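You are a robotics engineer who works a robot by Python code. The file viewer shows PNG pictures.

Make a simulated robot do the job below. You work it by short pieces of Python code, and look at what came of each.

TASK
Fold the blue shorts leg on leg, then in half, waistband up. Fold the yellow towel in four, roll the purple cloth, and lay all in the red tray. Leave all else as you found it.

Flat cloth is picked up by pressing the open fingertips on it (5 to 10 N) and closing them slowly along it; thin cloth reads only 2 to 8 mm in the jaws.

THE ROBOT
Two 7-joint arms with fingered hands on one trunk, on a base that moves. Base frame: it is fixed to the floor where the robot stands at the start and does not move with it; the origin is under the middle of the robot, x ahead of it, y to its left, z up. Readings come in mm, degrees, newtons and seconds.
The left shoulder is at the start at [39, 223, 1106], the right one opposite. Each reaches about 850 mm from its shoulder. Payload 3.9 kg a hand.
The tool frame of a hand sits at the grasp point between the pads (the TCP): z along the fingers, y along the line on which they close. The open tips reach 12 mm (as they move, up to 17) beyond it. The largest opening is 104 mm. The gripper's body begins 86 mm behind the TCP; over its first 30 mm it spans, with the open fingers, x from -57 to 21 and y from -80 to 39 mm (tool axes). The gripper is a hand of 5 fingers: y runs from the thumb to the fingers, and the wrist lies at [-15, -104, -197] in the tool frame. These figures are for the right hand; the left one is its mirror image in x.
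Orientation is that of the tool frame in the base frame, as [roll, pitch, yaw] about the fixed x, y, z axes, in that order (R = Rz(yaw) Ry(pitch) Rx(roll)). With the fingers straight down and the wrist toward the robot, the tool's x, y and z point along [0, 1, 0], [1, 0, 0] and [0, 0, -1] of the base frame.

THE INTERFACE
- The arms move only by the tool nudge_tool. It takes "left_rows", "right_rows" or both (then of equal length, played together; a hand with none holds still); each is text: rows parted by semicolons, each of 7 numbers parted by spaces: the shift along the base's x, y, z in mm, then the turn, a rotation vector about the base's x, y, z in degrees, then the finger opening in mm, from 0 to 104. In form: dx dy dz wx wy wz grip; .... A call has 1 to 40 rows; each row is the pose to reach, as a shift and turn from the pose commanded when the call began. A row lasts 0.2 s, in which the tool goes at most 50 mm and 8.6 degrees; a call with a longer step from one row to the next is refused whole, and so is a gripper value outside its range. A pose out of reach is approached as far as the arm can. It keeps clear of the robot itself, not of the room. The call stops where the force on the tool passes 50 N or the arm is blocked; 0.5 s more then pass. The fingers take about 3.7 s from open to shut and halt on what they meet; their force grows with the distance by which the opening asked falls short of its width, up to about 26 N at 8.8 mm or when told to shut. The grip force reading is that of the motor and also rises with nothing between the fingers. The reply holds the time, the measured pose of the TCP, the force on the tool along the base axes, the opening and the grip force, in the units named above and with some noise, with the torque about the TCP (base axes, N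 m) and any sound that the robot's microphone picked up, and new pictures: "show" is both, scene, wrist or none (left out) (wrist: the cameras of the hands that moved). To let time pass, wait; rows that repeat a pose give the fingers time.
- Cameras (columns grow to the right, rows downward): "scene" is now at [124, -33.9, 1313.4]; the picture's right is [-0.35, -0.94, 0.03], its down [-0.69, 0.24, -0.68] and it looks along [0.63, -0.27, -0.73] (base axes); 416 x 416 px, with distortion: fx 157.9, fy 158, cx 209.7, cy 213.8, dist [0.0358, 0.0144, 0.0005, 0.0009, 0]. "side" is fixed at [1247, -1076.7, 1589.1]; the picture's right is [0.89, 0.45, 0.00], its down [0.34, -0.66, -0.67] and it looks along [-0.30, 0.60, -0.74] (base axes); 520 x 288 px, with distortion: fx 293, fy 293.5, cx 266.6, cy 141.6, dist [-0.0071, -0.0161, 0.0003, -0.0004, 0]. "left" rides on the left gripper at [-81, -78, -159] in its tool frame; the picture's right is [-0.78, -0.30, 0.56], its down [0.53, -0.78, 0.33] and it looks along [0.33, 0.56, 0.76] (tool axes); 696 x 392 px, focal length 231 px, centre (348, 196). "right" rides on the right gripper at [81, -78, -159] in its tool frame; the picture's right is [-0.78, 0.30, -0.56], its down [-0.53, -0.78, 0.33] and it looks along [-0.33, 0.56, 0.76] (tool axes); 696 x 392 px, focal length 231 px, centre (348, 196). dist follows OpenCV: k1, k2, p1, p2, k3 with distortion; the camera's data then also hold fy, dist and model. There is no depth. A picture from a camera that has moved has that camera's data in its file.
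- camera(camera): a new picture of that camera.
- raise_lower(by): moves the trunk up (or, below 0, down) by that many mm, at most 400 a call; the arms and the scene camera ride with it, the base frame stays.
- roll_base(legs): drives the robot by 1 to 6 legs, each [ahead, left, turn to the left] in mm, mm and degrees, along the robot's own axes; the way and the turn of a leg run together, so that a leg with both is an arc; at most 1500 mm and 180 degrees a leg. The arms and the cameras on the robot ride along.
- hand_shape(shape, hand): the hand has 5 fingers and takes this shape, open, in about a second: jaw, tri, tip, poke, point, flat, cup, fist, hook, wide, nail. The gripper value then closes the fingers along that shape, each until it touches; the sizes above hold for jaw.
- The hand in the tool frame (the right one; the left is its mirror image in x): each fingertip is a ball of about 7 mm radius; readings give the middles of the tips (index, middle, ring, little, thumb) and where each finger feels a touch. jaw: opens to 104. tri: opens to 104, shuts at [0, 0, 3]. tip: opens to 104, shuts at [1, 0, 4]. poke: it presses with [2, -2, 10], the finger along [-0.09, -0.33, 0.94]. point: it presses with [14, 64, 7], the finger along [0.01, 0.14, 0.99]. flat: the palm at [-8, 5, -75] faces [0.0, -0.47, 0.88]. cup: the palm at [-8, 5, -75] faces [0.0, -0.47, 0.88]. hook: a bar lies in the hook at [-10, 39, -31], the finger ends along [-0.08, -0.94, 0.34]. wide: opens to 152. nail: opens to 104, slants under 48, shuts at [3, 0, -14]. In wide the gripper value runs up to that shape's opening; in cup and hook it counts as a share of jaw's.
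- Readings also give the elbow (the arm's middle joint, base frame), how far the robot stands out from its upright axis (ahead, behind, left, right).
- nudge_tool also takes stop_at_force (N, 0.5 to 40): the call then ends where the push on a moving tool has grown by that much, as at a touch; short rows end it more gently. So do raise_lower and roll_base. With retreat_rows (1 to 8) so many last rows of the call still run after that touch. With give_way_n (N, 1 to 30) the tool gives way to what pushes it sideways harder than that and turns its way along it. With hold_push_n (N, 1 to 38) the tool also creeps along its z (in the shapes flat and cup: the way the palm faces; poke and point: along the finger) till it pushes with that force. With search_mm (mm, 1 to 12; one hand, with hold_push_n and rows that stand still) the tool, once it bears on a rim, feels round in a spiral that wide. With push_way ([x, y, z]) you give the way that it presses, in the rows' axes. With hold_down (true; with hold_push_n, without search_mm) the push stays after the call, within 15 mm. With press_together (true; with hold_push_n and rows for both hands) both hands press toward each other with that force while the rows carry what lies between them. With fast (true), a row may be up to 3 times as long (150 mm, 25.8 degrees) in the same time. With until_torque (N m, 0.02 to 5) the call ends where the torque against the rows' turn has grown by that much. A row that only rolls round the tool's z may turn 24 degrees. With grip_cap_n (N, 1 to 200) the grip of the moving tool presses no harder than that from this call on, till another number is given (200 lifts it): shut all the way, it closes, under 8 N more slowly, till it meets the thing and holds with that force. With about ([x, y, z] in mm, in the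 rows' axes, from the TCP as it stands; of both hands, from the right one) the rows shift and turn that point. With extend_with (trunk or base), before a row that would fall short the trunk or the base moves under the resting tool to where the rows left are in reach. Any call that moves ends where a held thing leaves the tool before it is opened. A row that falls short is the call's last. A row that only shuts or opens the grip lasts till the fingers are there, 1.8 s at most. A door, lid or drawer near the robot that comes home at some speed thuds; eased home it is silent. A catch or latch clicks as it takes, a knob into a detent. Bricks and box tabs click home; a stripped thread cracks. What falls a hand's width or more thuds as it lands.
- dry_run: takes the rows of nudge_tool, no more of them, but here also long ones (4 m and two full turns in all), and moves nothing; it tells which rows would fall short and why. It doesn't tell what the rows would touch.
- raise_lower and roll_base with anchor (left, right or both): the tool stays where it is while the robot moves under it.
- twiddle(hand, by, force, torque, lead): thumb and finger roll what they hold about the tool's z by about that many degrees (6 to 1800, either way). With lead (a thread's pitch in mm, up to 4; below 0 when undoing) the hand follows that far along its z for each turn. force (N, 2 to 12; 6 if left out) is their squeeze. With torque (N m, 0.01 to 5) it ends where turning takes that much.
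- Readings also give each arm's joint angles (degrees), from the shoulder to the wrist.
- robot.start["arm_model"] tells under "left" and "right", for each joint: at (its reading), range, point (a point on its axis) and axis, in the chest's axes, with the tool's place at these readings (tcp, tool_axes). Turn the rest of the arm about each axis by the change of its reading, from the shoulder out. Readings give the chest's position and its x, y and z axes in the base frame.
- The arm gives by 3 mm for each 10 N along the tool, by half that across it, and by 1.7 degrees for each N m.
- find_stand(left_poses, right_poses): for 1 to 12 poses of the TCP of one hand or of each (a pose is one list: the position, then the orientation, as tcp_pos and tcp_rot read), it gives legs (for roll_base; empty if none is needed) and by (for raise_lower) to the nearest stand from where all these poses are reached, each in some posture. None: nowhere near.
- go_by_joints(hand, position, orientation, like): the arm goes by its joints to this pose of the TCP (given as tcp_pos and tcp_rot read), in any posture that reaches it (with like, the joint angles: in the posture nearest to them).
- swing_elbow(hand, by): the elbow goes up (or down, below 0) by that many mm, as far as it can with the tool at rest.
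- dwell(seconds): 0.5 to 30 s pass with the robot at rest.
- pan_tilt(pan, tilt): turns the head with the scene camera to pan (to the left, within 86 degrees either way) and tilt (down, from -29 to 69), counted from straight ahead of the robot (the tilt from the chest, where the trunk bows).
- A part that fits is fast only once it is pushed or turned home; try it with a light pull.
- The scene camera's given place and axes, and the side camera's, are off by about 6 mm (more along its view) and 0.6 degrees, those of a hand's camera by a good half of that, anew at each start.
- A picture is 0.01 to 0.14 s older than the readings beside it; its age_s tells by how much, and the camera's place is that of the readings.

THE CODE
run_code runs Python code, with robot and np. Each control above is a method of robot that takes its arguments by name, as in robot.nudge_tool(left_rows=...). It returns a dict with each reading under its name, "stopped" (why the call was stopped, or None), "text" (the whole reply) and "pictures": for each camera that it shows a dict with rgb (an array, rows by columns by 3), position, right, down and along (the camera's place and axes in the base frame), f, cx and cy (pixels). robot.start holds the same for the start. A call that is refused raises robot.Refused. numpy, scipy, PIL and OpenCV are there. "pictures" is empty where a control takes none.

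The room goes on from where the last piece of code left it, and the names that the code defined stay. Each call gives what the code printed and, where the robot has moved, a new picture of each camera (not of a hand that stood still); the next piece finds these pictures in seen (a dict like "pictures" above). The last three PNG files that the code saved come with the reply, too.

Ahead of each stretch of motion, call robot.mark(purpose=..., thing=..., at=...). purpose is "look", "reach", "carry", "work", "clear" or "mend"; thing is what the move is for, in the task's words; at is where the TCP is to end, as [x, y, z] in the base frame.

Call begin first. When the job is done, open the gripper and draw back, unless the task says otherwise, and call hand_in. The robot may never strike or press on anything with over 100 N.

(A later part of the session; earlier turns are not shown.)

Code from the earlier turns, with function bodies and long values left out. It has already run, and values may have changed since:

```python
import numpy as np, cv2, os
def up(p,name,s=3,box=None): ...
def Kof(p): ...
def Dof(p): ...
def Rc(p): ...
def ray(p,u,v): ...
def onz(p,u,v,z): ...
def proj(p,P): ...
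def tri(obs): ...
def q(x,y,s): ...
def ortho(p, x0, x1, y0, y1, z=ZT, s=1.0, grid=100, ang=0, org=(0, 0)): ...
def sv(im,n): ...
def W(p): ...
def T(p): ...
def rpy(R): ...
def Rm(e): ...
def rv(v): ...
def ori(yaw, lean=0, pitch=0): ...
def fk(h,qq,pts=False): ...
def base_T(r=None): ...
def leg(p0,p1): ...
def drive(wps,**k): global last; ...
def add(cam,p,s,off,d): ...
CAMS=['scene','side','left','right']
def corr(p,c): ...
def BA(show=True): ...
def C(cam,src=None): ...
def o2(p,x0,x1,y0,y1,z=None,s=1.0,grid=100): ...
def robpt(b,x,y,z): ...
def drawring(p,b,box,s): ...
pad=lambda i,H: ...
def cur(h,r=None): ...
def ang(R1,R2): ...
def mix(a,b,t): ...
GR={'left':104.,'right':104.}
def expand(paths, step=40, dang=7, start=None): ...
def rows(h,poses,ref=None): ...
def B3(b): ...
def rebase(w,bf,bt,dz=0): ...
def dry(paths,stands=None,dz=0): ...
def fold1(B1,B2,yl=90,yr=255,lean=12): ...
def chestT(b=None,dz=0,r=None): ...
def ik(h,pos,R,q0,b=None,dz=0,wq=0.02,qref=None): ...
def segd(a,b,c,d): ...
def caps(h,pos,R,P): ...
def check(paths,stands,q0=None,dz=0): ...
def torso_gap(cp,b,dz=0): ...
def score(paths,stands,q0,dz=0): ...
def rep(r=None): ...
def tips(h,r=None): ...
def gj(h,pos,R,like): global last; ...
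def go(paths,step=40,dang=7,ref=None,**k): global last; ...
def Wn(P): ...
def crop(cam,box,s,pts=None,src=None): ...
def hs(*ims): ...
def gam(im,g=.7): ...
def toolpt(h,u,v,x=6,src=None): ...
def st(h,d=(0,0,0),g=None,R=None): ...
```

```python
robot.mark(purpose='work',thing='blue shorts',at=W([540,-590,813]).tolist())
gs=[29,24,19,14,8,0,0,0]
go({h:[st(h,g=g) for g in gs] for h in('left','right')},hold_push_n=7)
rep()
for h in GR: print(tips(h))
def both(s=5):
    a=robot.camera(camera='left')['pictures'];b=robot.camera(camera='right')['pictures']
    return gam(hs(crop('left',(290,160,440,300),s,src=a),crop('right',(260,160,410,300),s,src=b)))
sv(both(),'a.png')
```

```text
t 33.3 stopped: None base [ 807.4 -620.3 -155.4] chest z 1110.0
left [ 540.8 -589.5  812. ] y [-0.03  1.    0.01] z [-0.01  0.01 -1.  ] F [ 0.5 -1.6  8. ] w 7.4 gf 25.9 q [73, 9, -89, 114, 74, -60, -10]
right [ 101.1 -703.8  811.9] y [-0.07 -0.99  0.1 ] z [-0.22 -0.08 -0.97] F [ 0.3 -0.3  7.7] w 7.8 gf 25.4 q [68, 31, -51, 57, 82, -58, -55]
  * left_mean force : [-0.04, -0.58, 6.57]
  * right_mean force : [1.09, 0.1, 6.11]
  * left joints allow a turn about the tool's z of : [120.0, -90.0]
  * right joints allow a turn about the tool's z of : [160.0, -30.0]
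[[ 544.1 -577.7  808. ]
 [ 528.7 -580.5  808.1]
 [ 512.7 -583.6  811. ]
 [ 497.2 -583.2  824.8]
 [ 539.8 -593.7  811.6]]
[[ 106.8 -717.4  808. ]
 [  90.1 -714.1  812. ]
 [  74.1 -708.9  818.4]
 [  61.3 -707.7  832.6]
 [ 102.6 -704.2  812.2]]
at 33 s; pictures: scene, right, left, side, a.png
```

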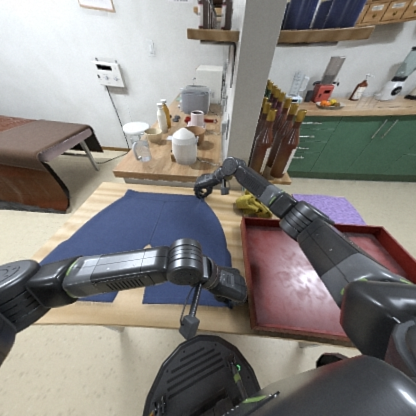

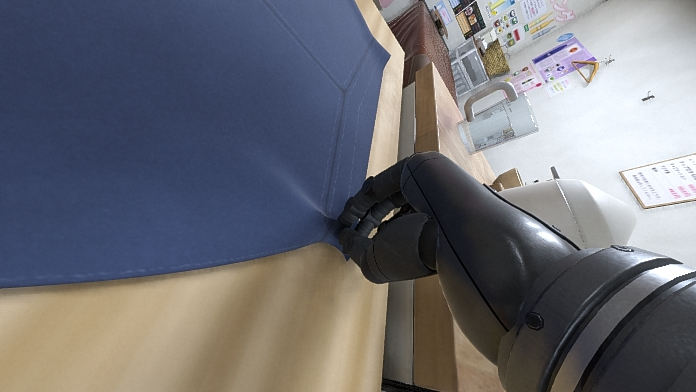

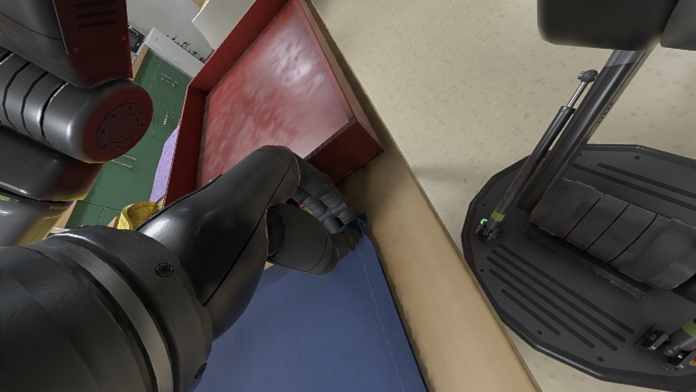

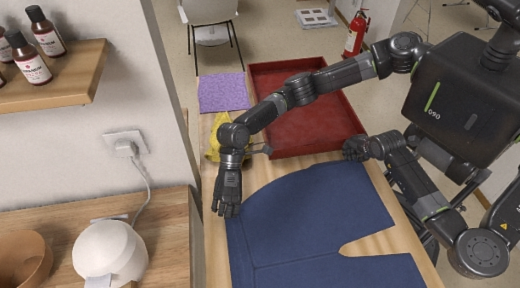

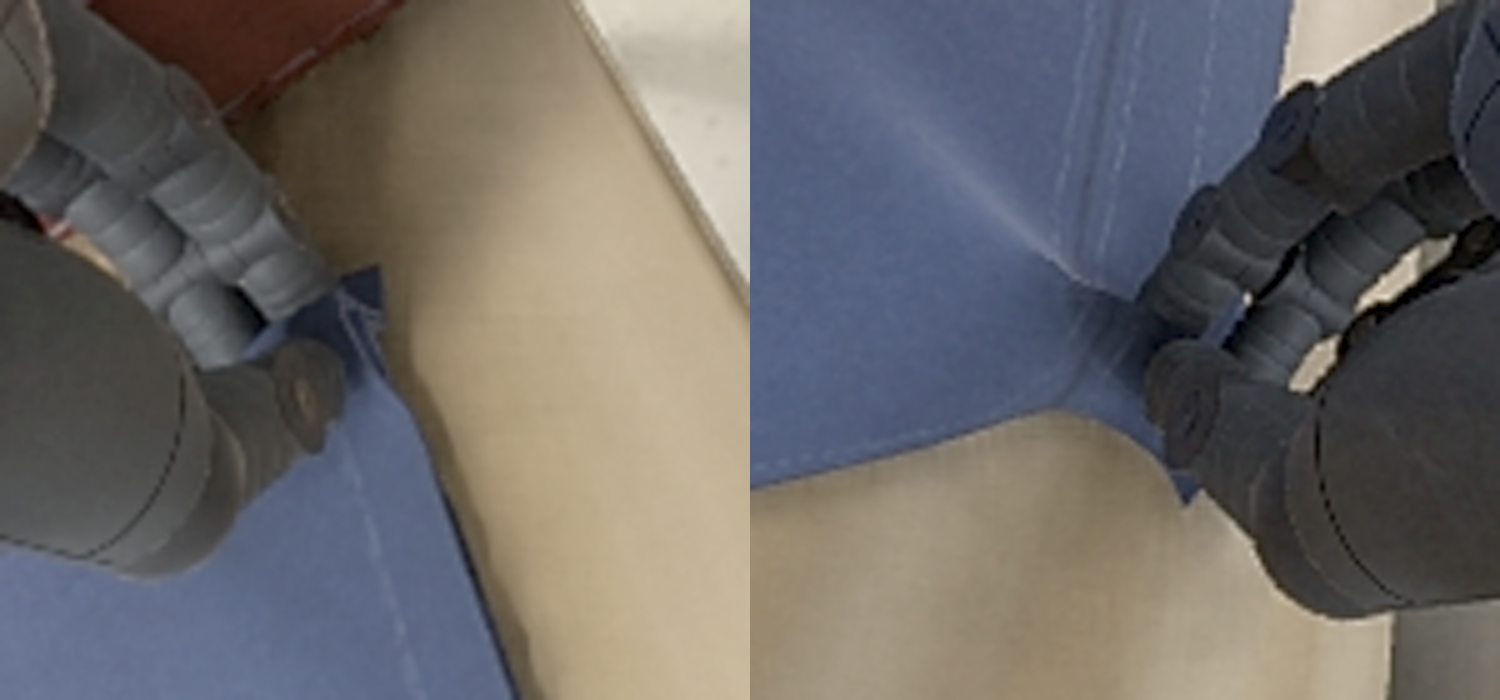

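```python
FB=-879.
def arc(a,L,th,k=.98,z0=812): return (a,FB+k*L*np.cos(np.radians(th)),z0+k*L*np.sin(np.radians(th)))
pl=[(arc(540-3*t,290,70*t),ori(92,0,-14*t),0) for t in np.linspace(0,1,8)[1:]]
pr=[(arc(101+2*t,176,56*t),ori(265,-12,-5+12*t),0) for t in np.linspace(0,1,8)[1:]]
print(dry({'left':pl,'right':pr}))
robot.mark(purpose='work',thing='blue shorts',at=W(pl[-1][0]).tolist())
go({'left':pl,'right':pr},step=26);rep()
```

```text
every row is in reach
t 37.4 stopped: None base [ 807.4 -620.2 -155.4] chest z 1109.9
left [ 535.8 -782.5 1075.5] y [-0.04  0.97  0.24] z [-0.01  0.24 -0.97] F [-0.6 -0.  -0.8] w 3.7 gf 26.3 q [85, 36, -49, 114, 124, -81, -28]
right [ 102.8 -781.5  949.5] y [-0.11 -0.99 -0.13] z [-0.2   0.14 -0.97] F [ 1.1 -0.1 -0.2] w 2.2 gf 26.0 q [91, 14, -57, 39, 72, -75, -44]
  * left joints allow a turn about the tool's z of : [150.0, -230.0]
  * right joints allow a turn about the tool's z of : [120.0, -10.0]
at 37 s; pictures: scene, right, left, side
```

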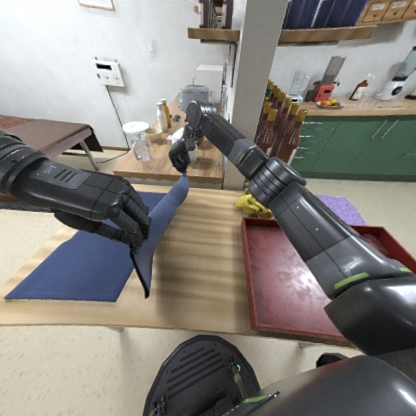

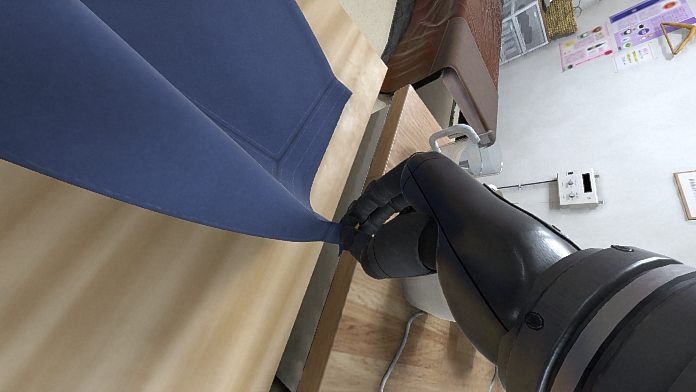

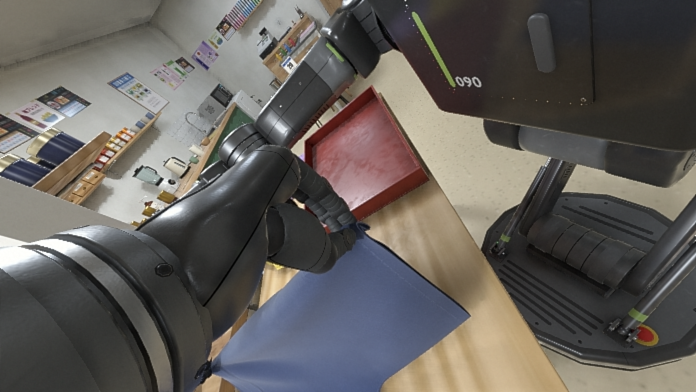

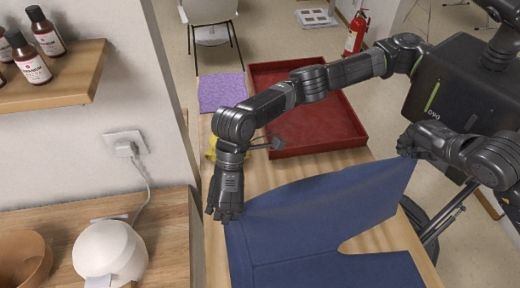

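```python
sv(gam(hs(crop('left',(300,190,500,392),4),crop('right',(230,110,400,300),4))),'a.png')
sv(hs(crop('scene',(0,130,220,330),4),o2(C('side'),0,700,-1050,-500,s=1.1)),'b.png')
```

```text
at 37 s; pictures: a.png, b.png
```

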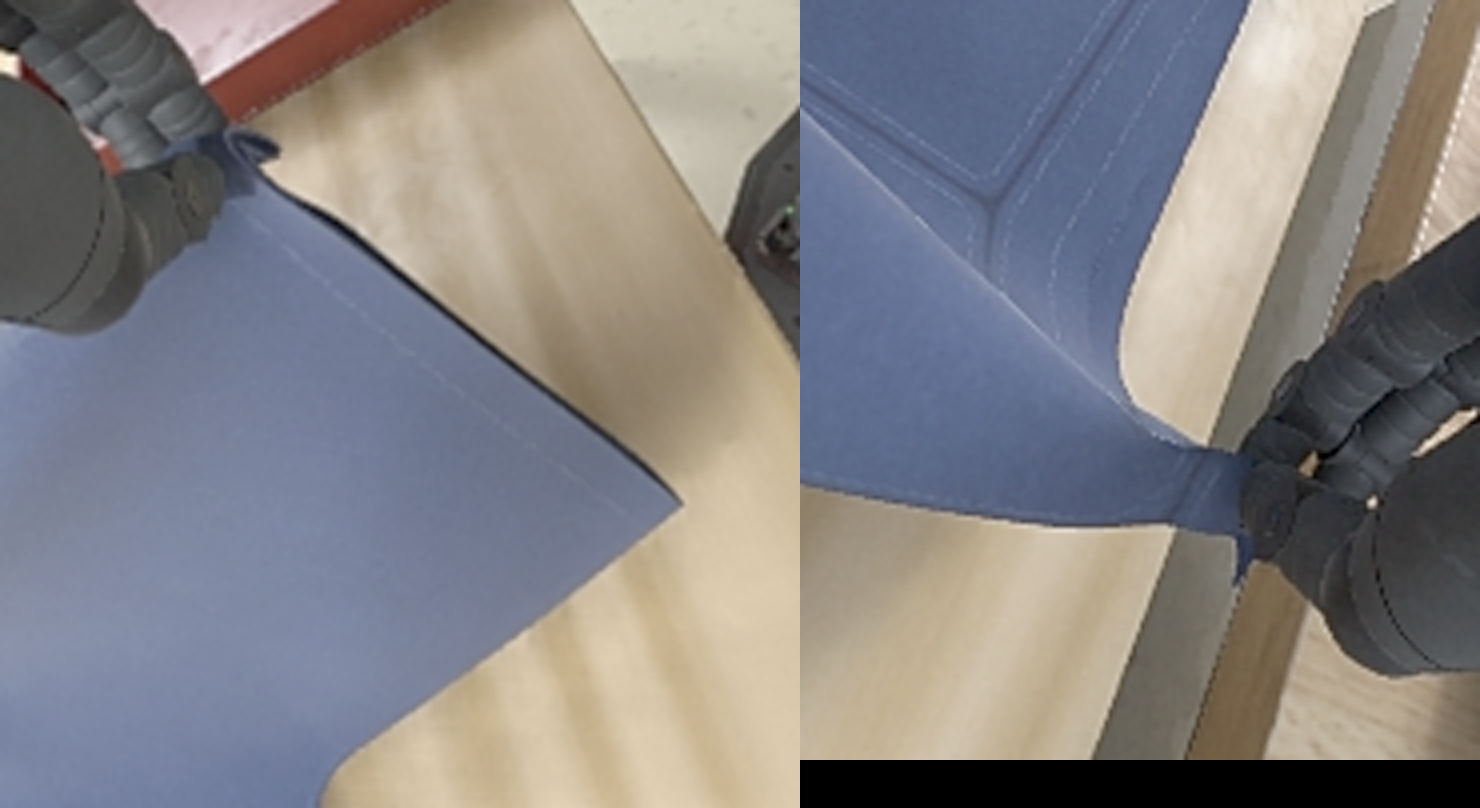

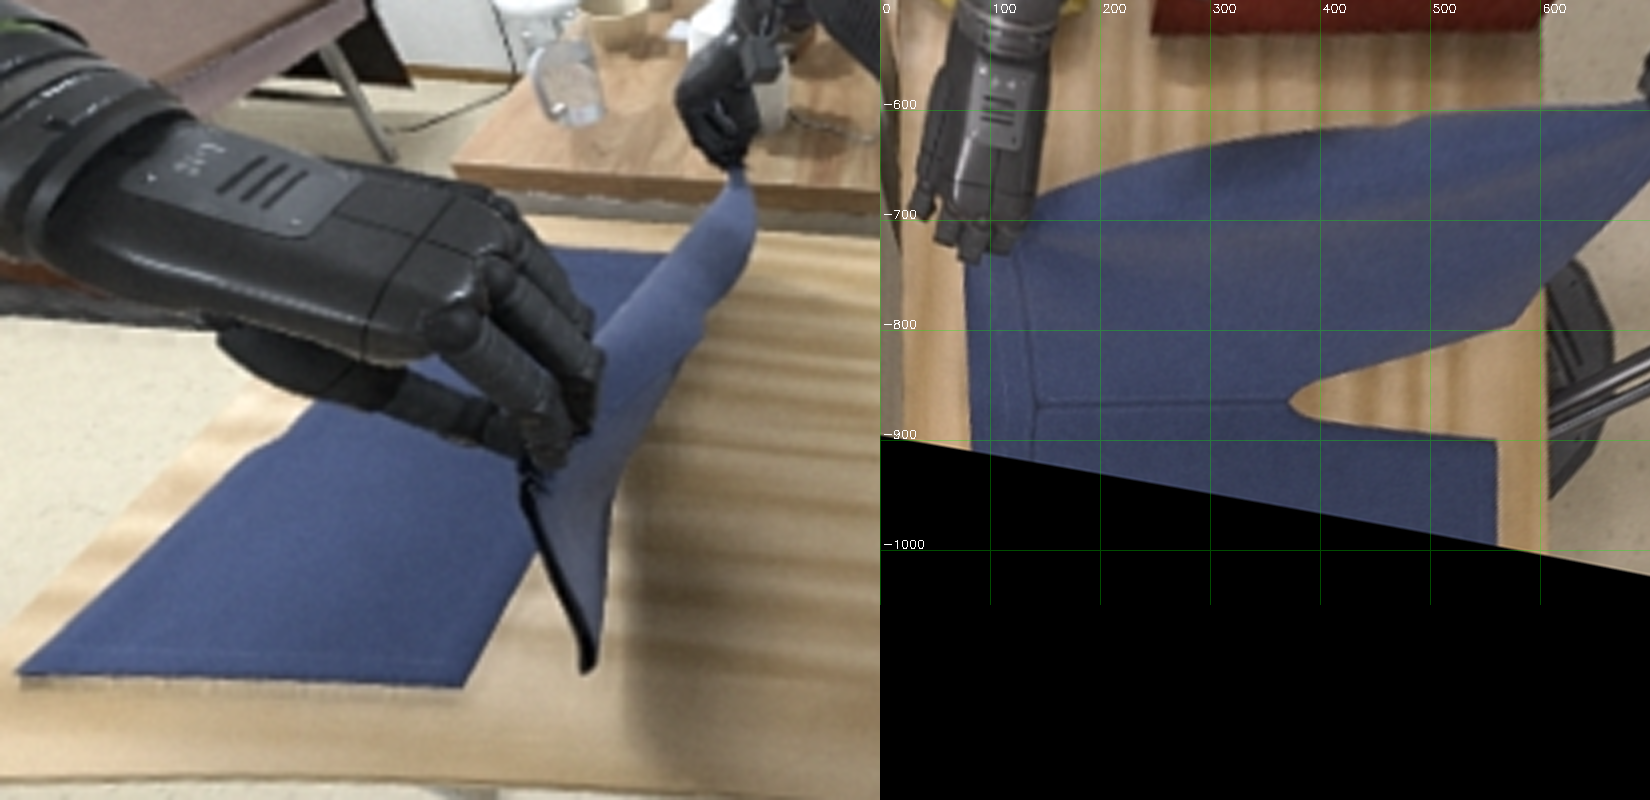

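```python
b=base_T();B2=[b[0]-2,b[1]-192,b[2]]
FB=-868.
pl=[(arc(540,290,th,.96),ori(92,0,-14-20*t),0) for t,th in zip(np.linspace(0,1,5),np.linspace(115,176,5))]
pr=[(arc(102,176,th,.96),ori(265,-12,7+8*t),0) for t,th in zip(np.linspace(0,1,5),np.linspace(132,174,5))]
o=check({'left':pl,'right':pr},[B2]*5)
robot.mark(purpose='work',thing='blue shorts',at=W([536,-974,1075]).tolist())
drive([B2]);rep()
```

```text
0  l e0 q[83, 38, -49, 116, 124, -81, -31] elb[704, -1314, 1058] r e0 q[90, 13, -57, 38, 72, -74, -44] elb[360, -708, 1082] gap 224
1  l e0 q[72, 48, -44, 112, 128, -84, -46] elb[762, -1333, 1024] r e0 q[90, 6, -58, 28, 71, -71, -47] elb[371, -744, 1087] gap 258
2  l e0 q[61, 53, -43, 106, 131, -86, -62] elb[807, -1336, 999] r e1 q[93, -4, -58, 8, 72, -66, -56] elb[397, -796, 1103] gap 264
3  l e0 q[51, 54, -42, 98, 132, -88, -77] elb[830, -1330, 975] r e8 q[91, -5, -60, 7, 71, -62, -54] elb[402, -804, 1089] gap 286
4  l e0 q[44, 51, -44, 87, 132, -90, -90] elb[834, -1316, 946] r e14 q[88, -6, -62, 7, 70, -59, -53] elb[406, -808, 1073] gap 303
[[81.7, 173.7, 0.0]] None [ 807.4 -807.3 -155.3]
t 39.6 stopped: None base [ 807.4 -807.3 -155.3] chest z 1109.9
left [ 533.7 -974.  1075.5] y [-0.04  0.97  0.24] z [-0.01  0.24 -0.97] F [-0.7  0.1 -0.7] w 3.7 gf 25.4 q [85, 36, -49, 115, 124, -81, -28]
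right [ 100.7 -973.5  949.4] y [-0.11 -0.99 -0.13] z [-0.19  0.15 -0.97] F [ 1.1 -0.2 -0.3] w 2.2 gf 26.1 q [91, 13, -57, 39, 72, -76, -44]
at 40 s; pictures: scene, right, left, side
```

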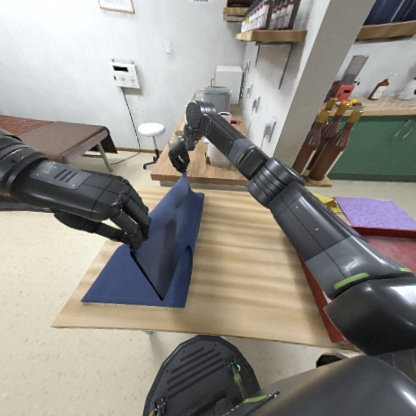

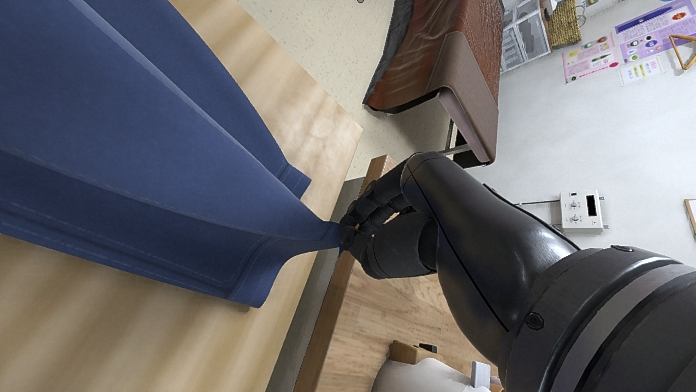

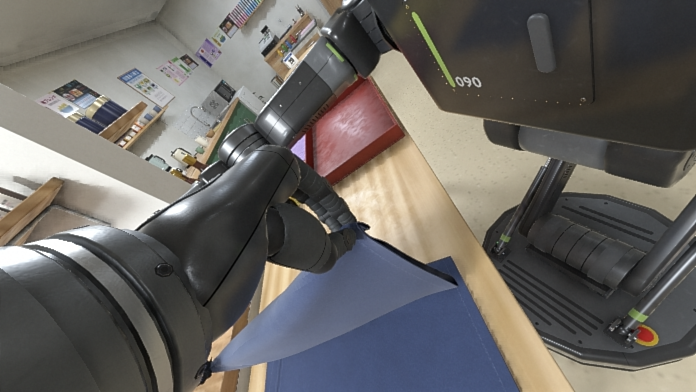

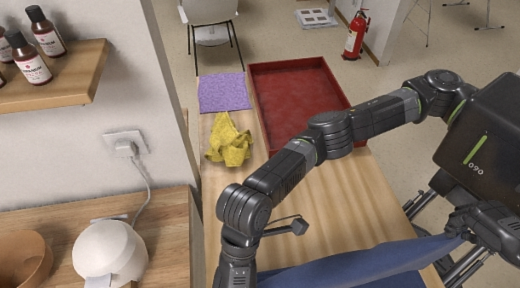

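```python
def tr(*obs,src=None):
    X,e=tri([(C(c,src),u,v) for c,u,v in obs]);return T(X).round(1),e
def pz(c,u,v,z=805,src=None): return T(onz(C(c,src),u,v,z)).round(1)
print('hanging corner',tr(('scene',163,301),('left',457,287)))
print('lower inner',pz('scene',185,307),pz('left',452,256),'lower outer',pz('scene',81,301),'waist L',pz('right',311,180,812),'crease',pz('right',259,308,812))
sv(gam(hs(crop('scene',(50,130,230,330),4),crop('left',(300,190,520,392),4))),'a.png')
```

```text
hanging corner (array([ 553.6, -956.6,  825.7]), [0.8, 0.8])
lower inner [ 557.8 -897.4  805. ] [ 565.6 -899.8  805. ] lower outer [  559.7 -1182.3   805. ] waist L [   88.3 -1066.9   812. ] crease [  80.5 -890.8  812. ]
at 40 s; pictures: a.png
```

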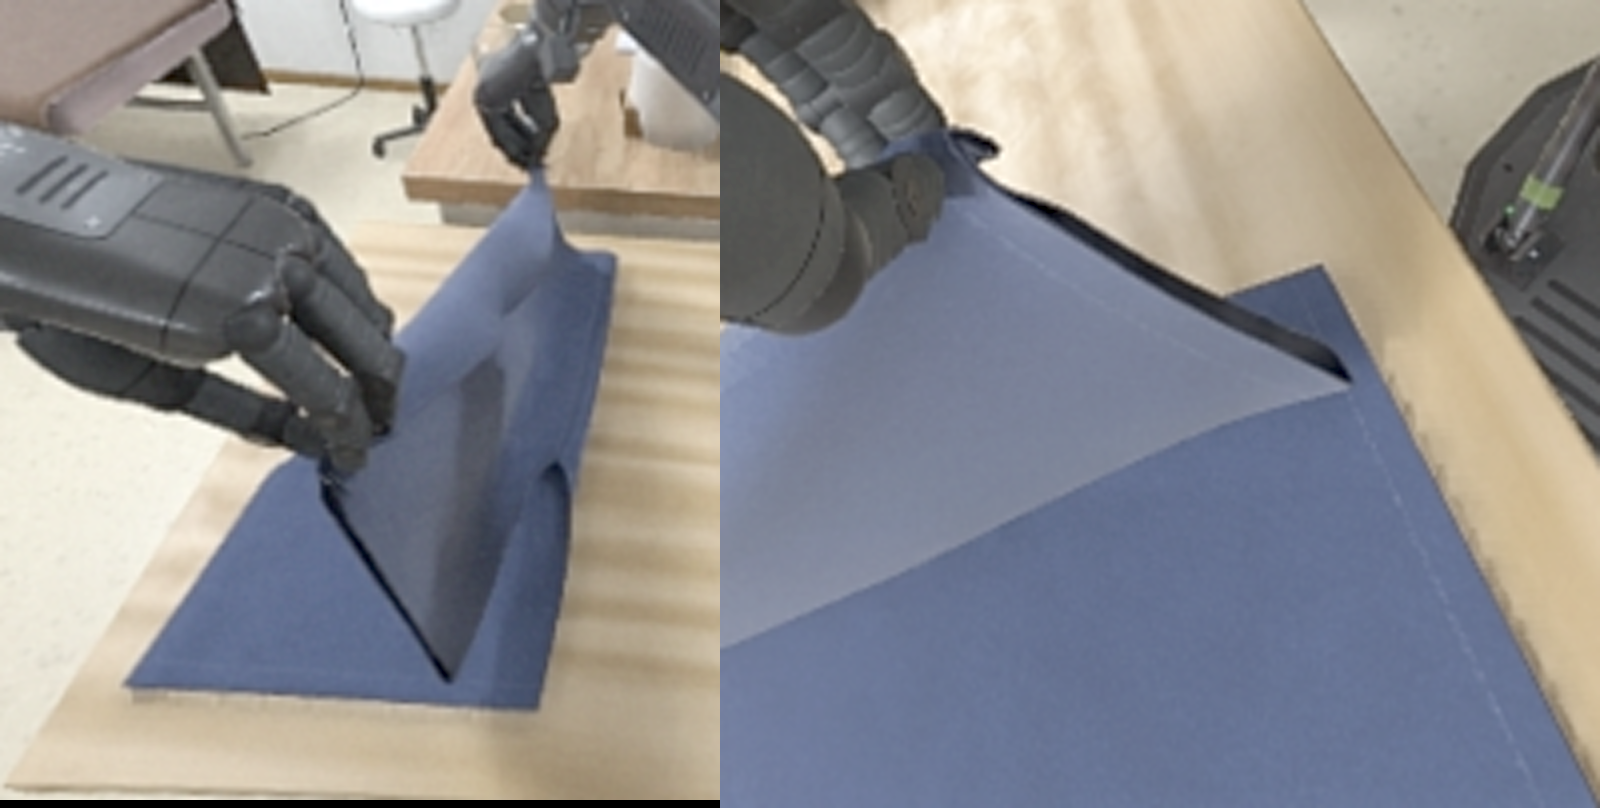

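```python
pl=[((537,-935,1078),ori(92,0,-14),0),((539,-905,1072),ori(92,0,-14),0),((539,-905,1052),ori(92,0,-14),0),((539,-925,1040),ori(92,0,-14),0)]
pr=[((101,-950,955),ori(265,-13,5),0),((101,-935,958),ori(265,-14,4),0),((101,-935,952),ori(265,-15,3),0),((101,-945,945),ori(265,-16,3),0)]
robot.mark(purpose='work',thing='blue shorts',at=W(pl[-1][0]).tolist())
go({'left':pl,'right':pr},step=14);rep()
```

```text
t 42.1 stopped: None base [ 807.4 -807.2 -155.3] chest z 1109.9
left [ 539.4 -925.3 1040. ] y [-0.04  0.97  0.24] z [-0.01  0.24 -0.97] F [-0.5 -0.1 -0.6] w 3.7 gf 26.1 q [82, 32, -53, 120, 116, -74, -23]
right [ 101.5 -944.4  945.1] y [-0.1  -0.99 -0.05] z [-0.27  0.07 -0.96] F [ 1.1  0.1 -0.2] w 2.2 gf 25.6 q [84, 24, -55, 56, 72, -72, -40]
  * left joints allow a turn about the tool's z of : [160.0, -220.0]
  * right joints allow a turn about the tool's z of : [140.0, -30.0]
at 42 s; pictures: scene, right, left, side
```

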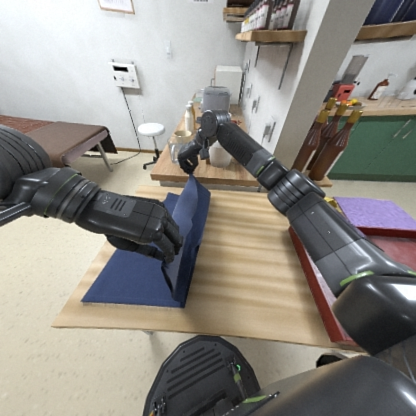

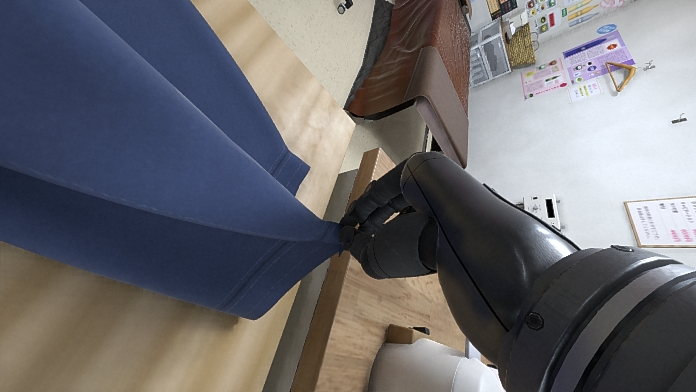

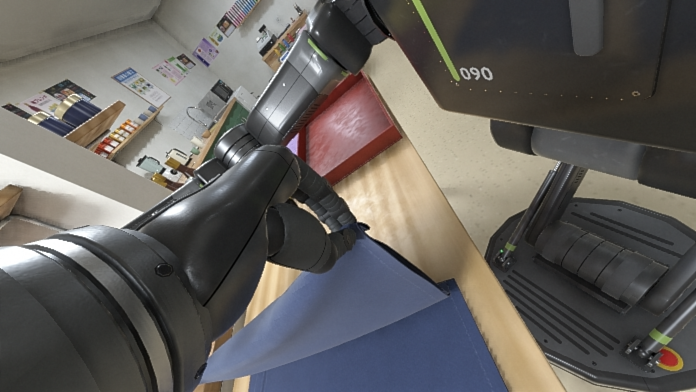

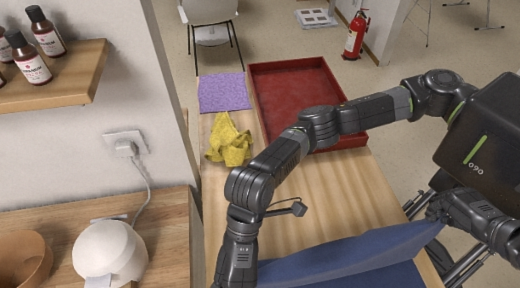

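```python
print('corner',pz('left',448,295,811),'lower inner',pz('left',453,279))
sv(gam(hs(crop('scene',(130,220,220,320),8),crop('left',(380,230,490,330),8))),'a.png')
```

```text
corner [ 547.  -920.7  811. ] lower inner [ 562.1 -900.3  805. ]
at 42 s; pictures: a.png
```

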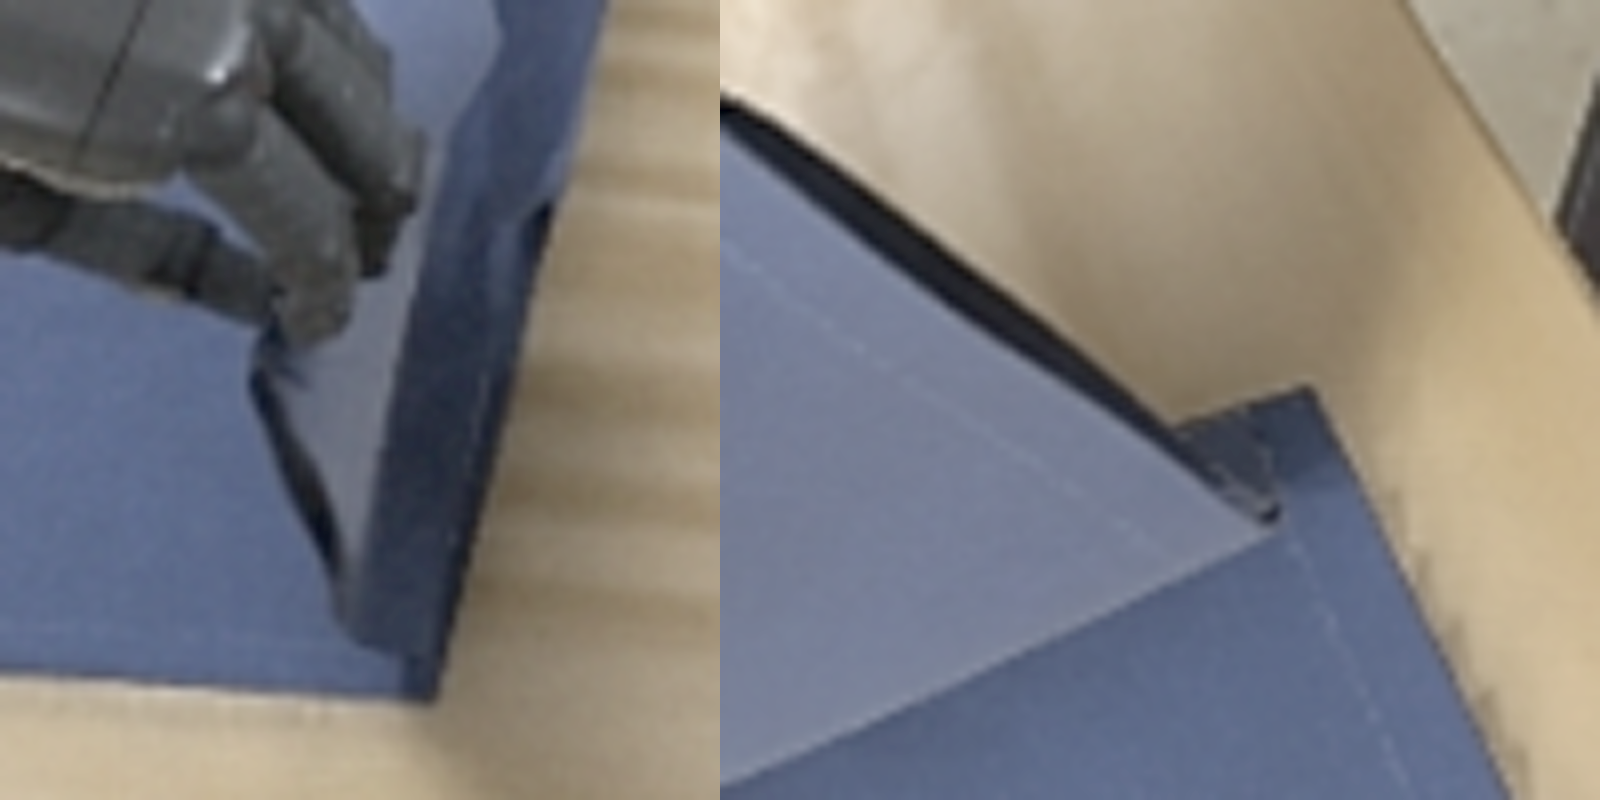

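```python
pl=[((540,-985,1010),ori(92,0,-18),0),((541,-1050,962),ori(92,0,-23),0),((542,-1105,905),ori(92,0,-28),0),((543,-1148,848),ori(92,0,-32),0)]
pr=[((101,-972,925),ori(265,-17,3),0),((102,-1000,900),ori(263,-18,3),0),((102,-1024,872),ori(261,-19,3),0),((102,-1042,845),ori(260,-20,3),0)]
print(dry({'left':pl,'right':pr}))
o=check({'left':pl,'right':pr},[base_T()]*4)
robot.mark(purpose='work',thing='blue shorts',at=W(pl[-1][0]).tolist())
go({'left':pl,'right':pr},step=24);rep()
```

```text
every row is in reach
0  l e0 q[72, 42, -49, 119, 121, -77, -38] elb[731, -1317, 1016] r e0 q[84, 20, -56, 52, 69, -69, -41] elb[356, -668, 1052] gap 243
1  l e0 q[61, 50, -45, 113, 126, -80, -56] elb[793, -1329, 990] r e0 q[83, 15, -58, 49, 66, -64, -38] elb[361, -691, 1044] gap 252
2  l e0 q[51, 54, -43, 103, 130, -84, -73] elb[829, -1328, 972] r e0 q[82, 11, -60, 44, 63, -60, -36] elb[369, -715, 1037] gap 266
3  l e0 q[46, 53, -43, 90, 131, -90, -87] elb[837, -1321, 956] r e0 q[80, 7, -61, 38, 61, -55, -36] elb[378, -736, 1030] gap 282
t 46.8 stopped: None base [ 807.4 -807.2 -155.3] chest z 1109.6
left [  542.7 -1148.3   847.9] y [-0.03  0.85  0.53] z [-0.02  0.53 -0.85] F [-0.6  0.4 -0.1] w 3.3 gf 25.8 q [46, 54, -44, 90, 132, -89, -88]
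right [  102.  -1042.7   845.4] y [-0.19 -0.98 -0.05] z [-0.33  0.11 -0.94] F [ 1.  -0.4  0.1] w 2.2 gf 26.5 q [80, 7, -60, 39, 60, -56, -36]
  * left joints allow a turn about the tool's z of : [100.0, -230.0]
  * right joints allow a turn about the tool's z of : [100.0, -10.0]
at 47 s; pictures: scene, right, left, side
```

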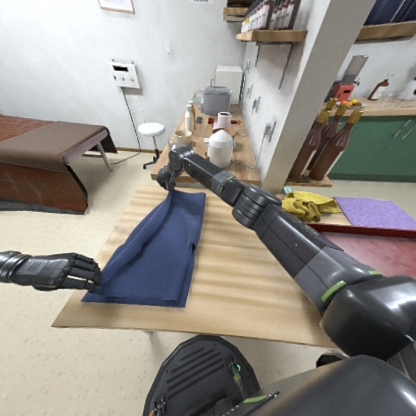

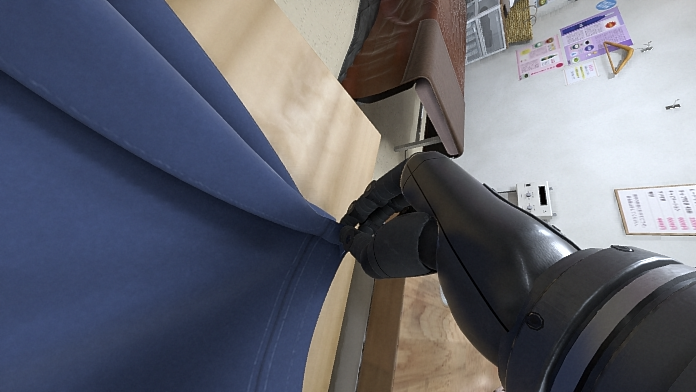

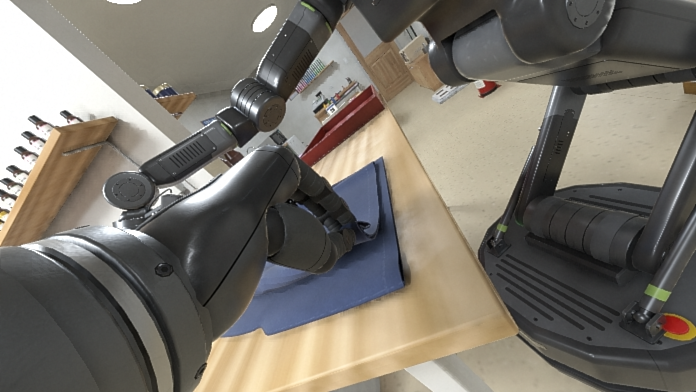

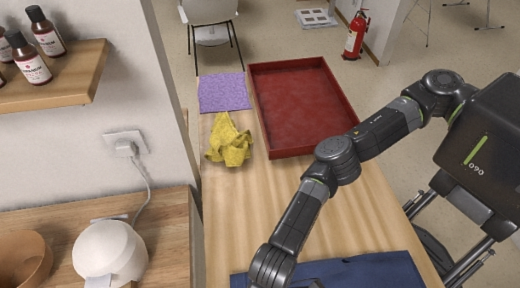

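```python
sv(gam(hs(crop('scene',(60,170,220,320),6),o2(C('scene'),0,620,-1250,-800,z=810,s=1.3))),'a.png')
sv(gam(hs(crop('left',(210,140,430,350),4),crop('right',(0,0,400,392),2))),'b.png')
```

```text
at 47 s; pictures: a.png, b.png
```

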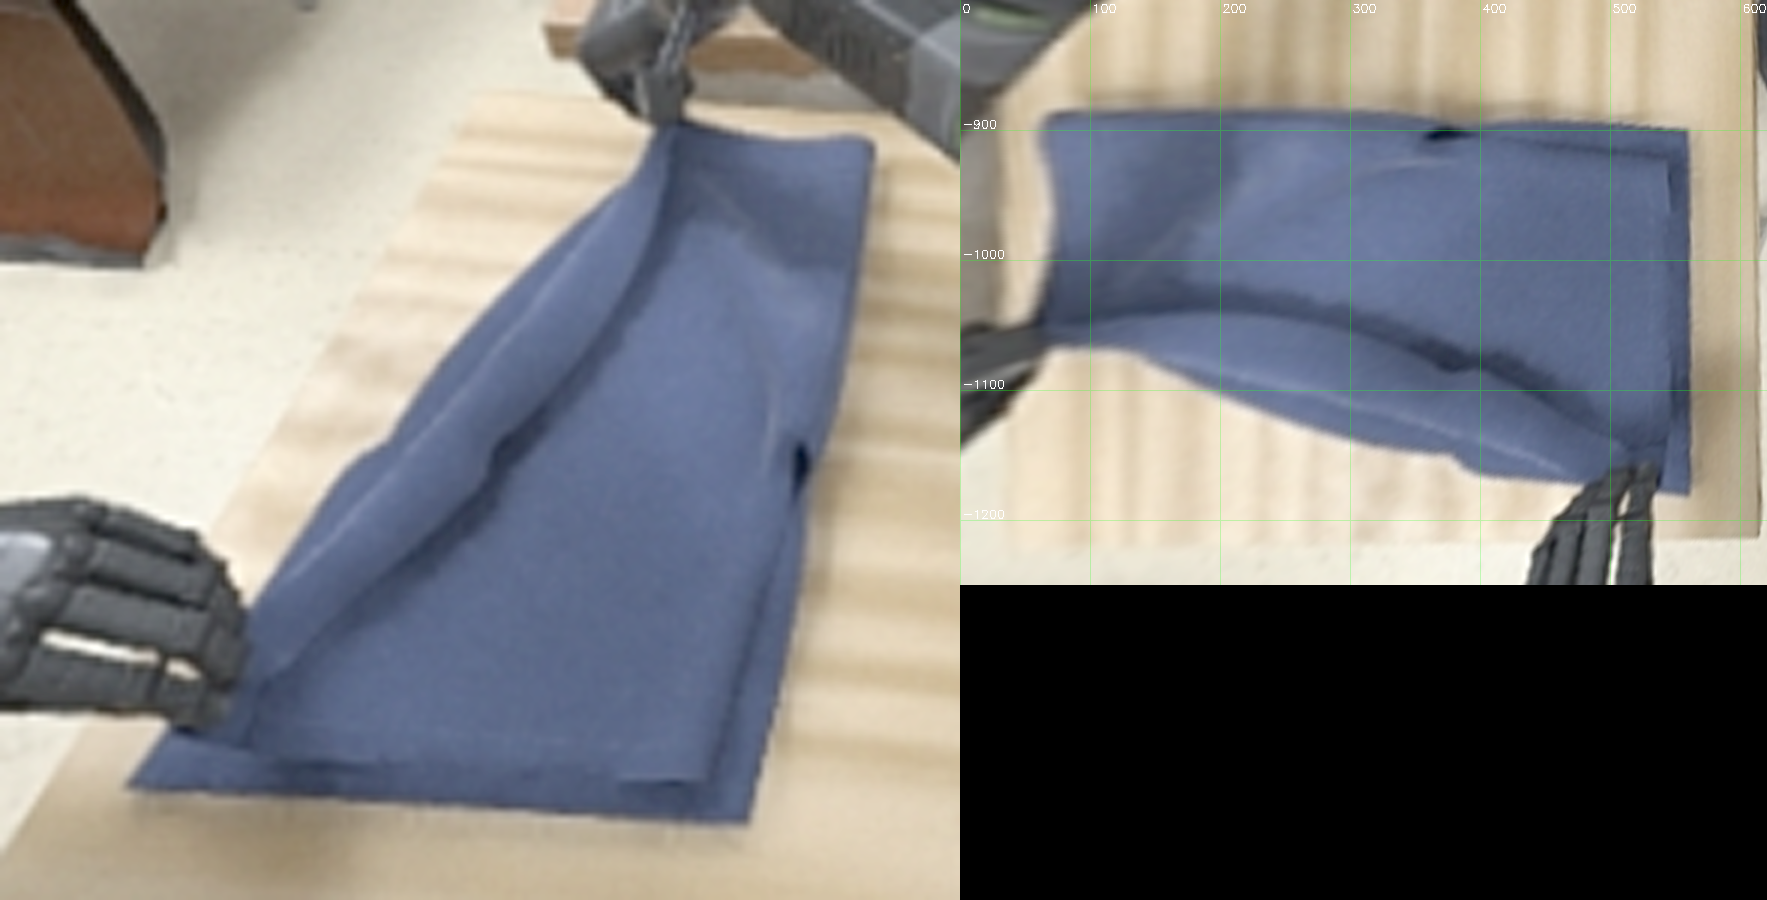

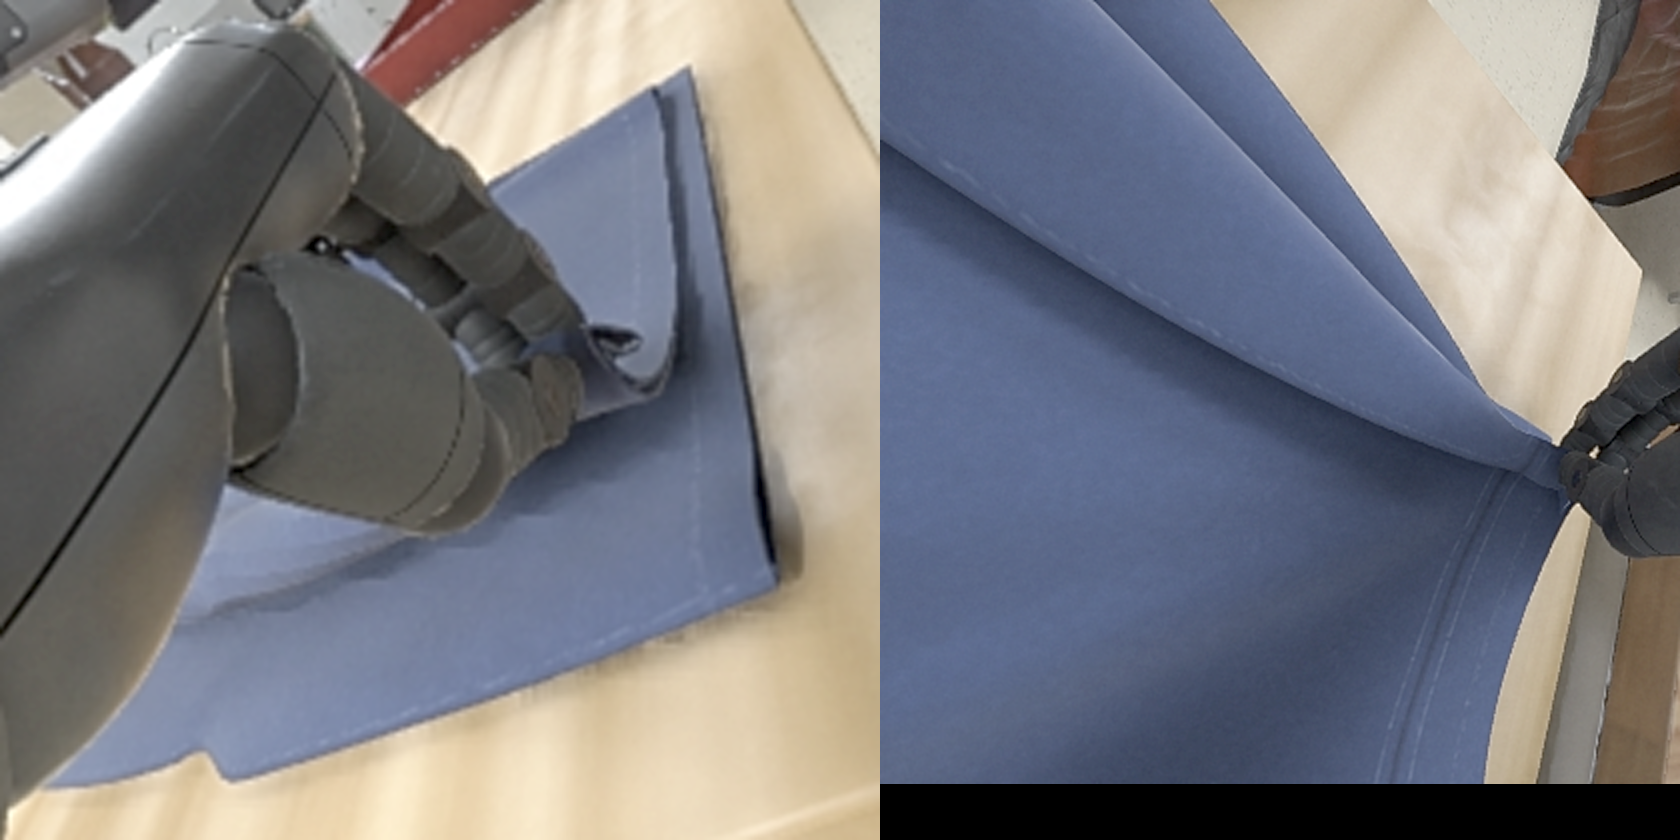

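```python
RL=ori(92,0,-34);RR=ori(260,-20,3)
robot.mark(purpose='work',thing='blue shorts',at=W([548,-1142,832]).tolist())
go({'left':[((548,-1142,833),RL,0)],'right':[((104,-1036,830),RR,0)]},step=10)
robot.mark(purpose='clear',thing='blue shorts',at=W([548,-1190,900]).tolist())
go({'left':[((548,-1142,833),RL,22),((548,-1175,836),RL,24),((548,-1195,860),RL,26),((545,-1195,910),ori(96,0,-26),30)],
    'right':[((104,-1036,830),RR,22),((104,-1062,832),RR,24),((108,-1072,855),ori(258,-22,0),26),((130,-1050,910),ori(250,-20,0),30)]},step=[20,12,15,25]);rep()
sv(gam(hs(crop('scene',(60,170,220,320),6),o2(C('scene'),0,620,-1250,-800,z=810,s=1.3))),'a.png')
```

```text
t 51.1 stopped: None base [ 807.4 -807.2 -155.3] chest z 1109.8
left [  545.5 -1194.8   910.2] y [-0.1   0.89  0.44] z [-0.05  0.44 -0.9 ] F [ 0.1 -0.2  0.1] w 28.1 gf 0.1 q [53, 60, -42, 91, 133, -92, -80]
right [  129.7 -1049.5   910.1] y [-0.34 -0.94  0.  ] z [-0.32  0.12 -0.94] F [ 0.1 -0.1  0.1] w 28.5 gf 0.2 q [83, 12, -63, 56, 52, -63, -12]
  * left joints allow a turn about the tool's z of : [100.0, -230.0]
  * right joints allow a turn about the tool's z of : [100.0, -30.0]
at 51 s; pictures: scene, right, left, side, a.png
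```

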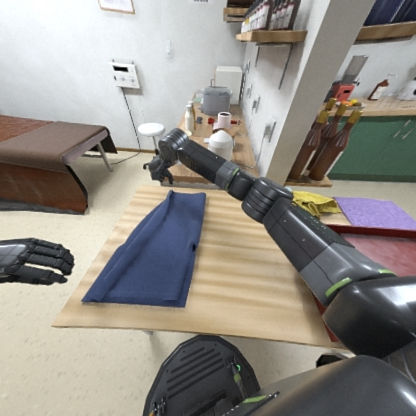

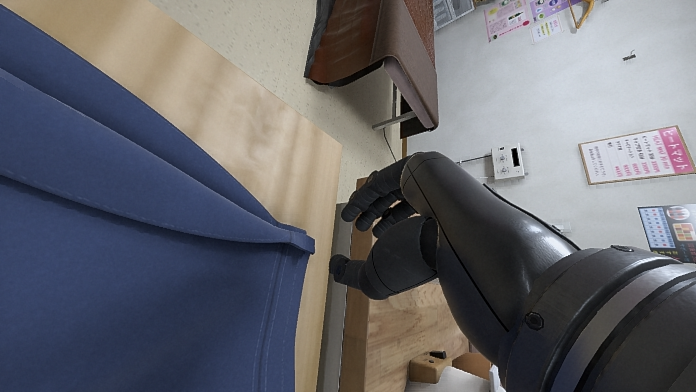

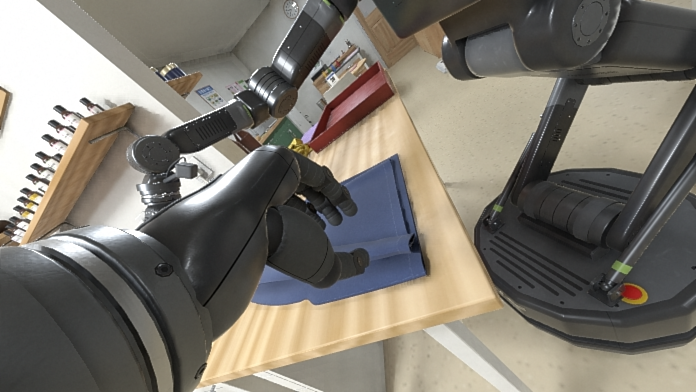

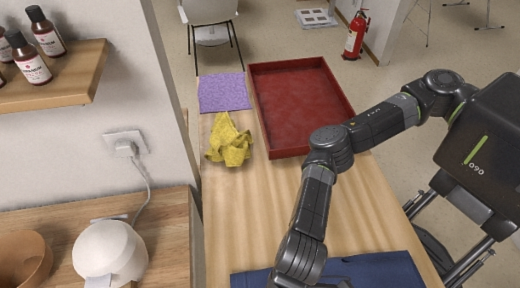

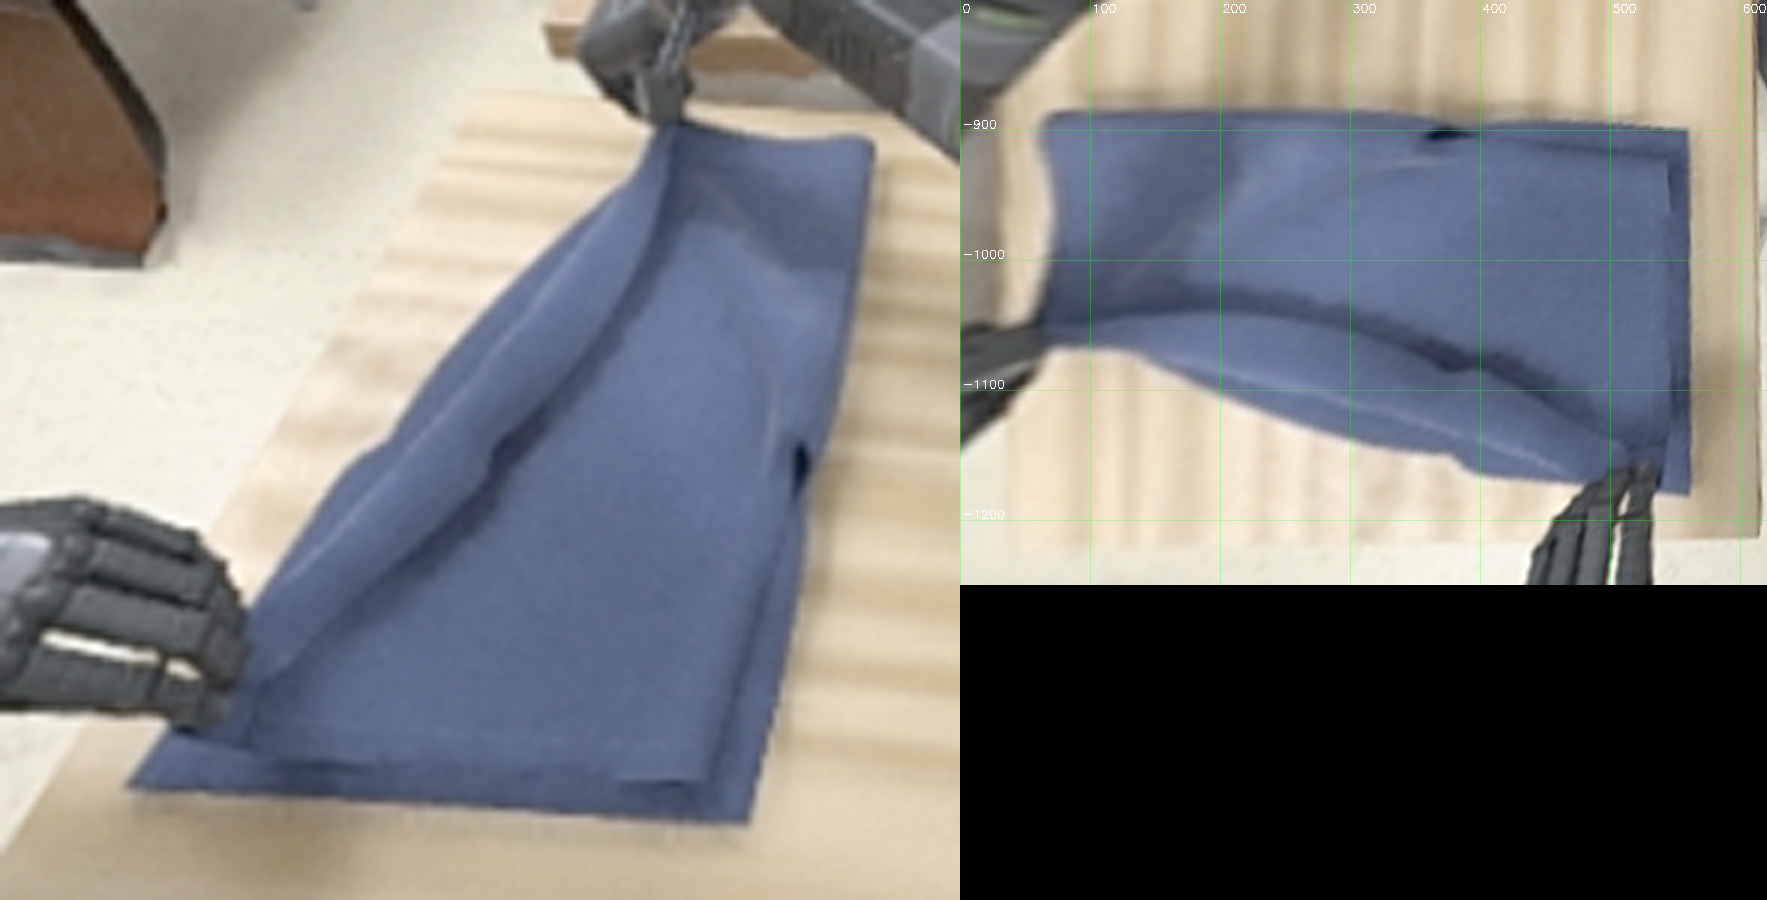

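```python
def snap(*cams):
    global seen
    seen=dict(seen)
    for c in cams or CAMS: seen[c]=robot.camera(camera=c)['pictures'][c]
    return seen
sv(gam(np.vstack([o2(C('scene'),30,630,-1230,-850,z=818,s=1.6,grid=50),o2(C('right'),30,630,-1230,-850,z=818,s=1.6,grid=50)])),'a.png')
sv(gam(hs(crop('left',(320,140,470,320),4),crop('right',(170,150,350,330),4))),'b.png')
```

```text
at 51 s; pictures: a.png, b.png
```

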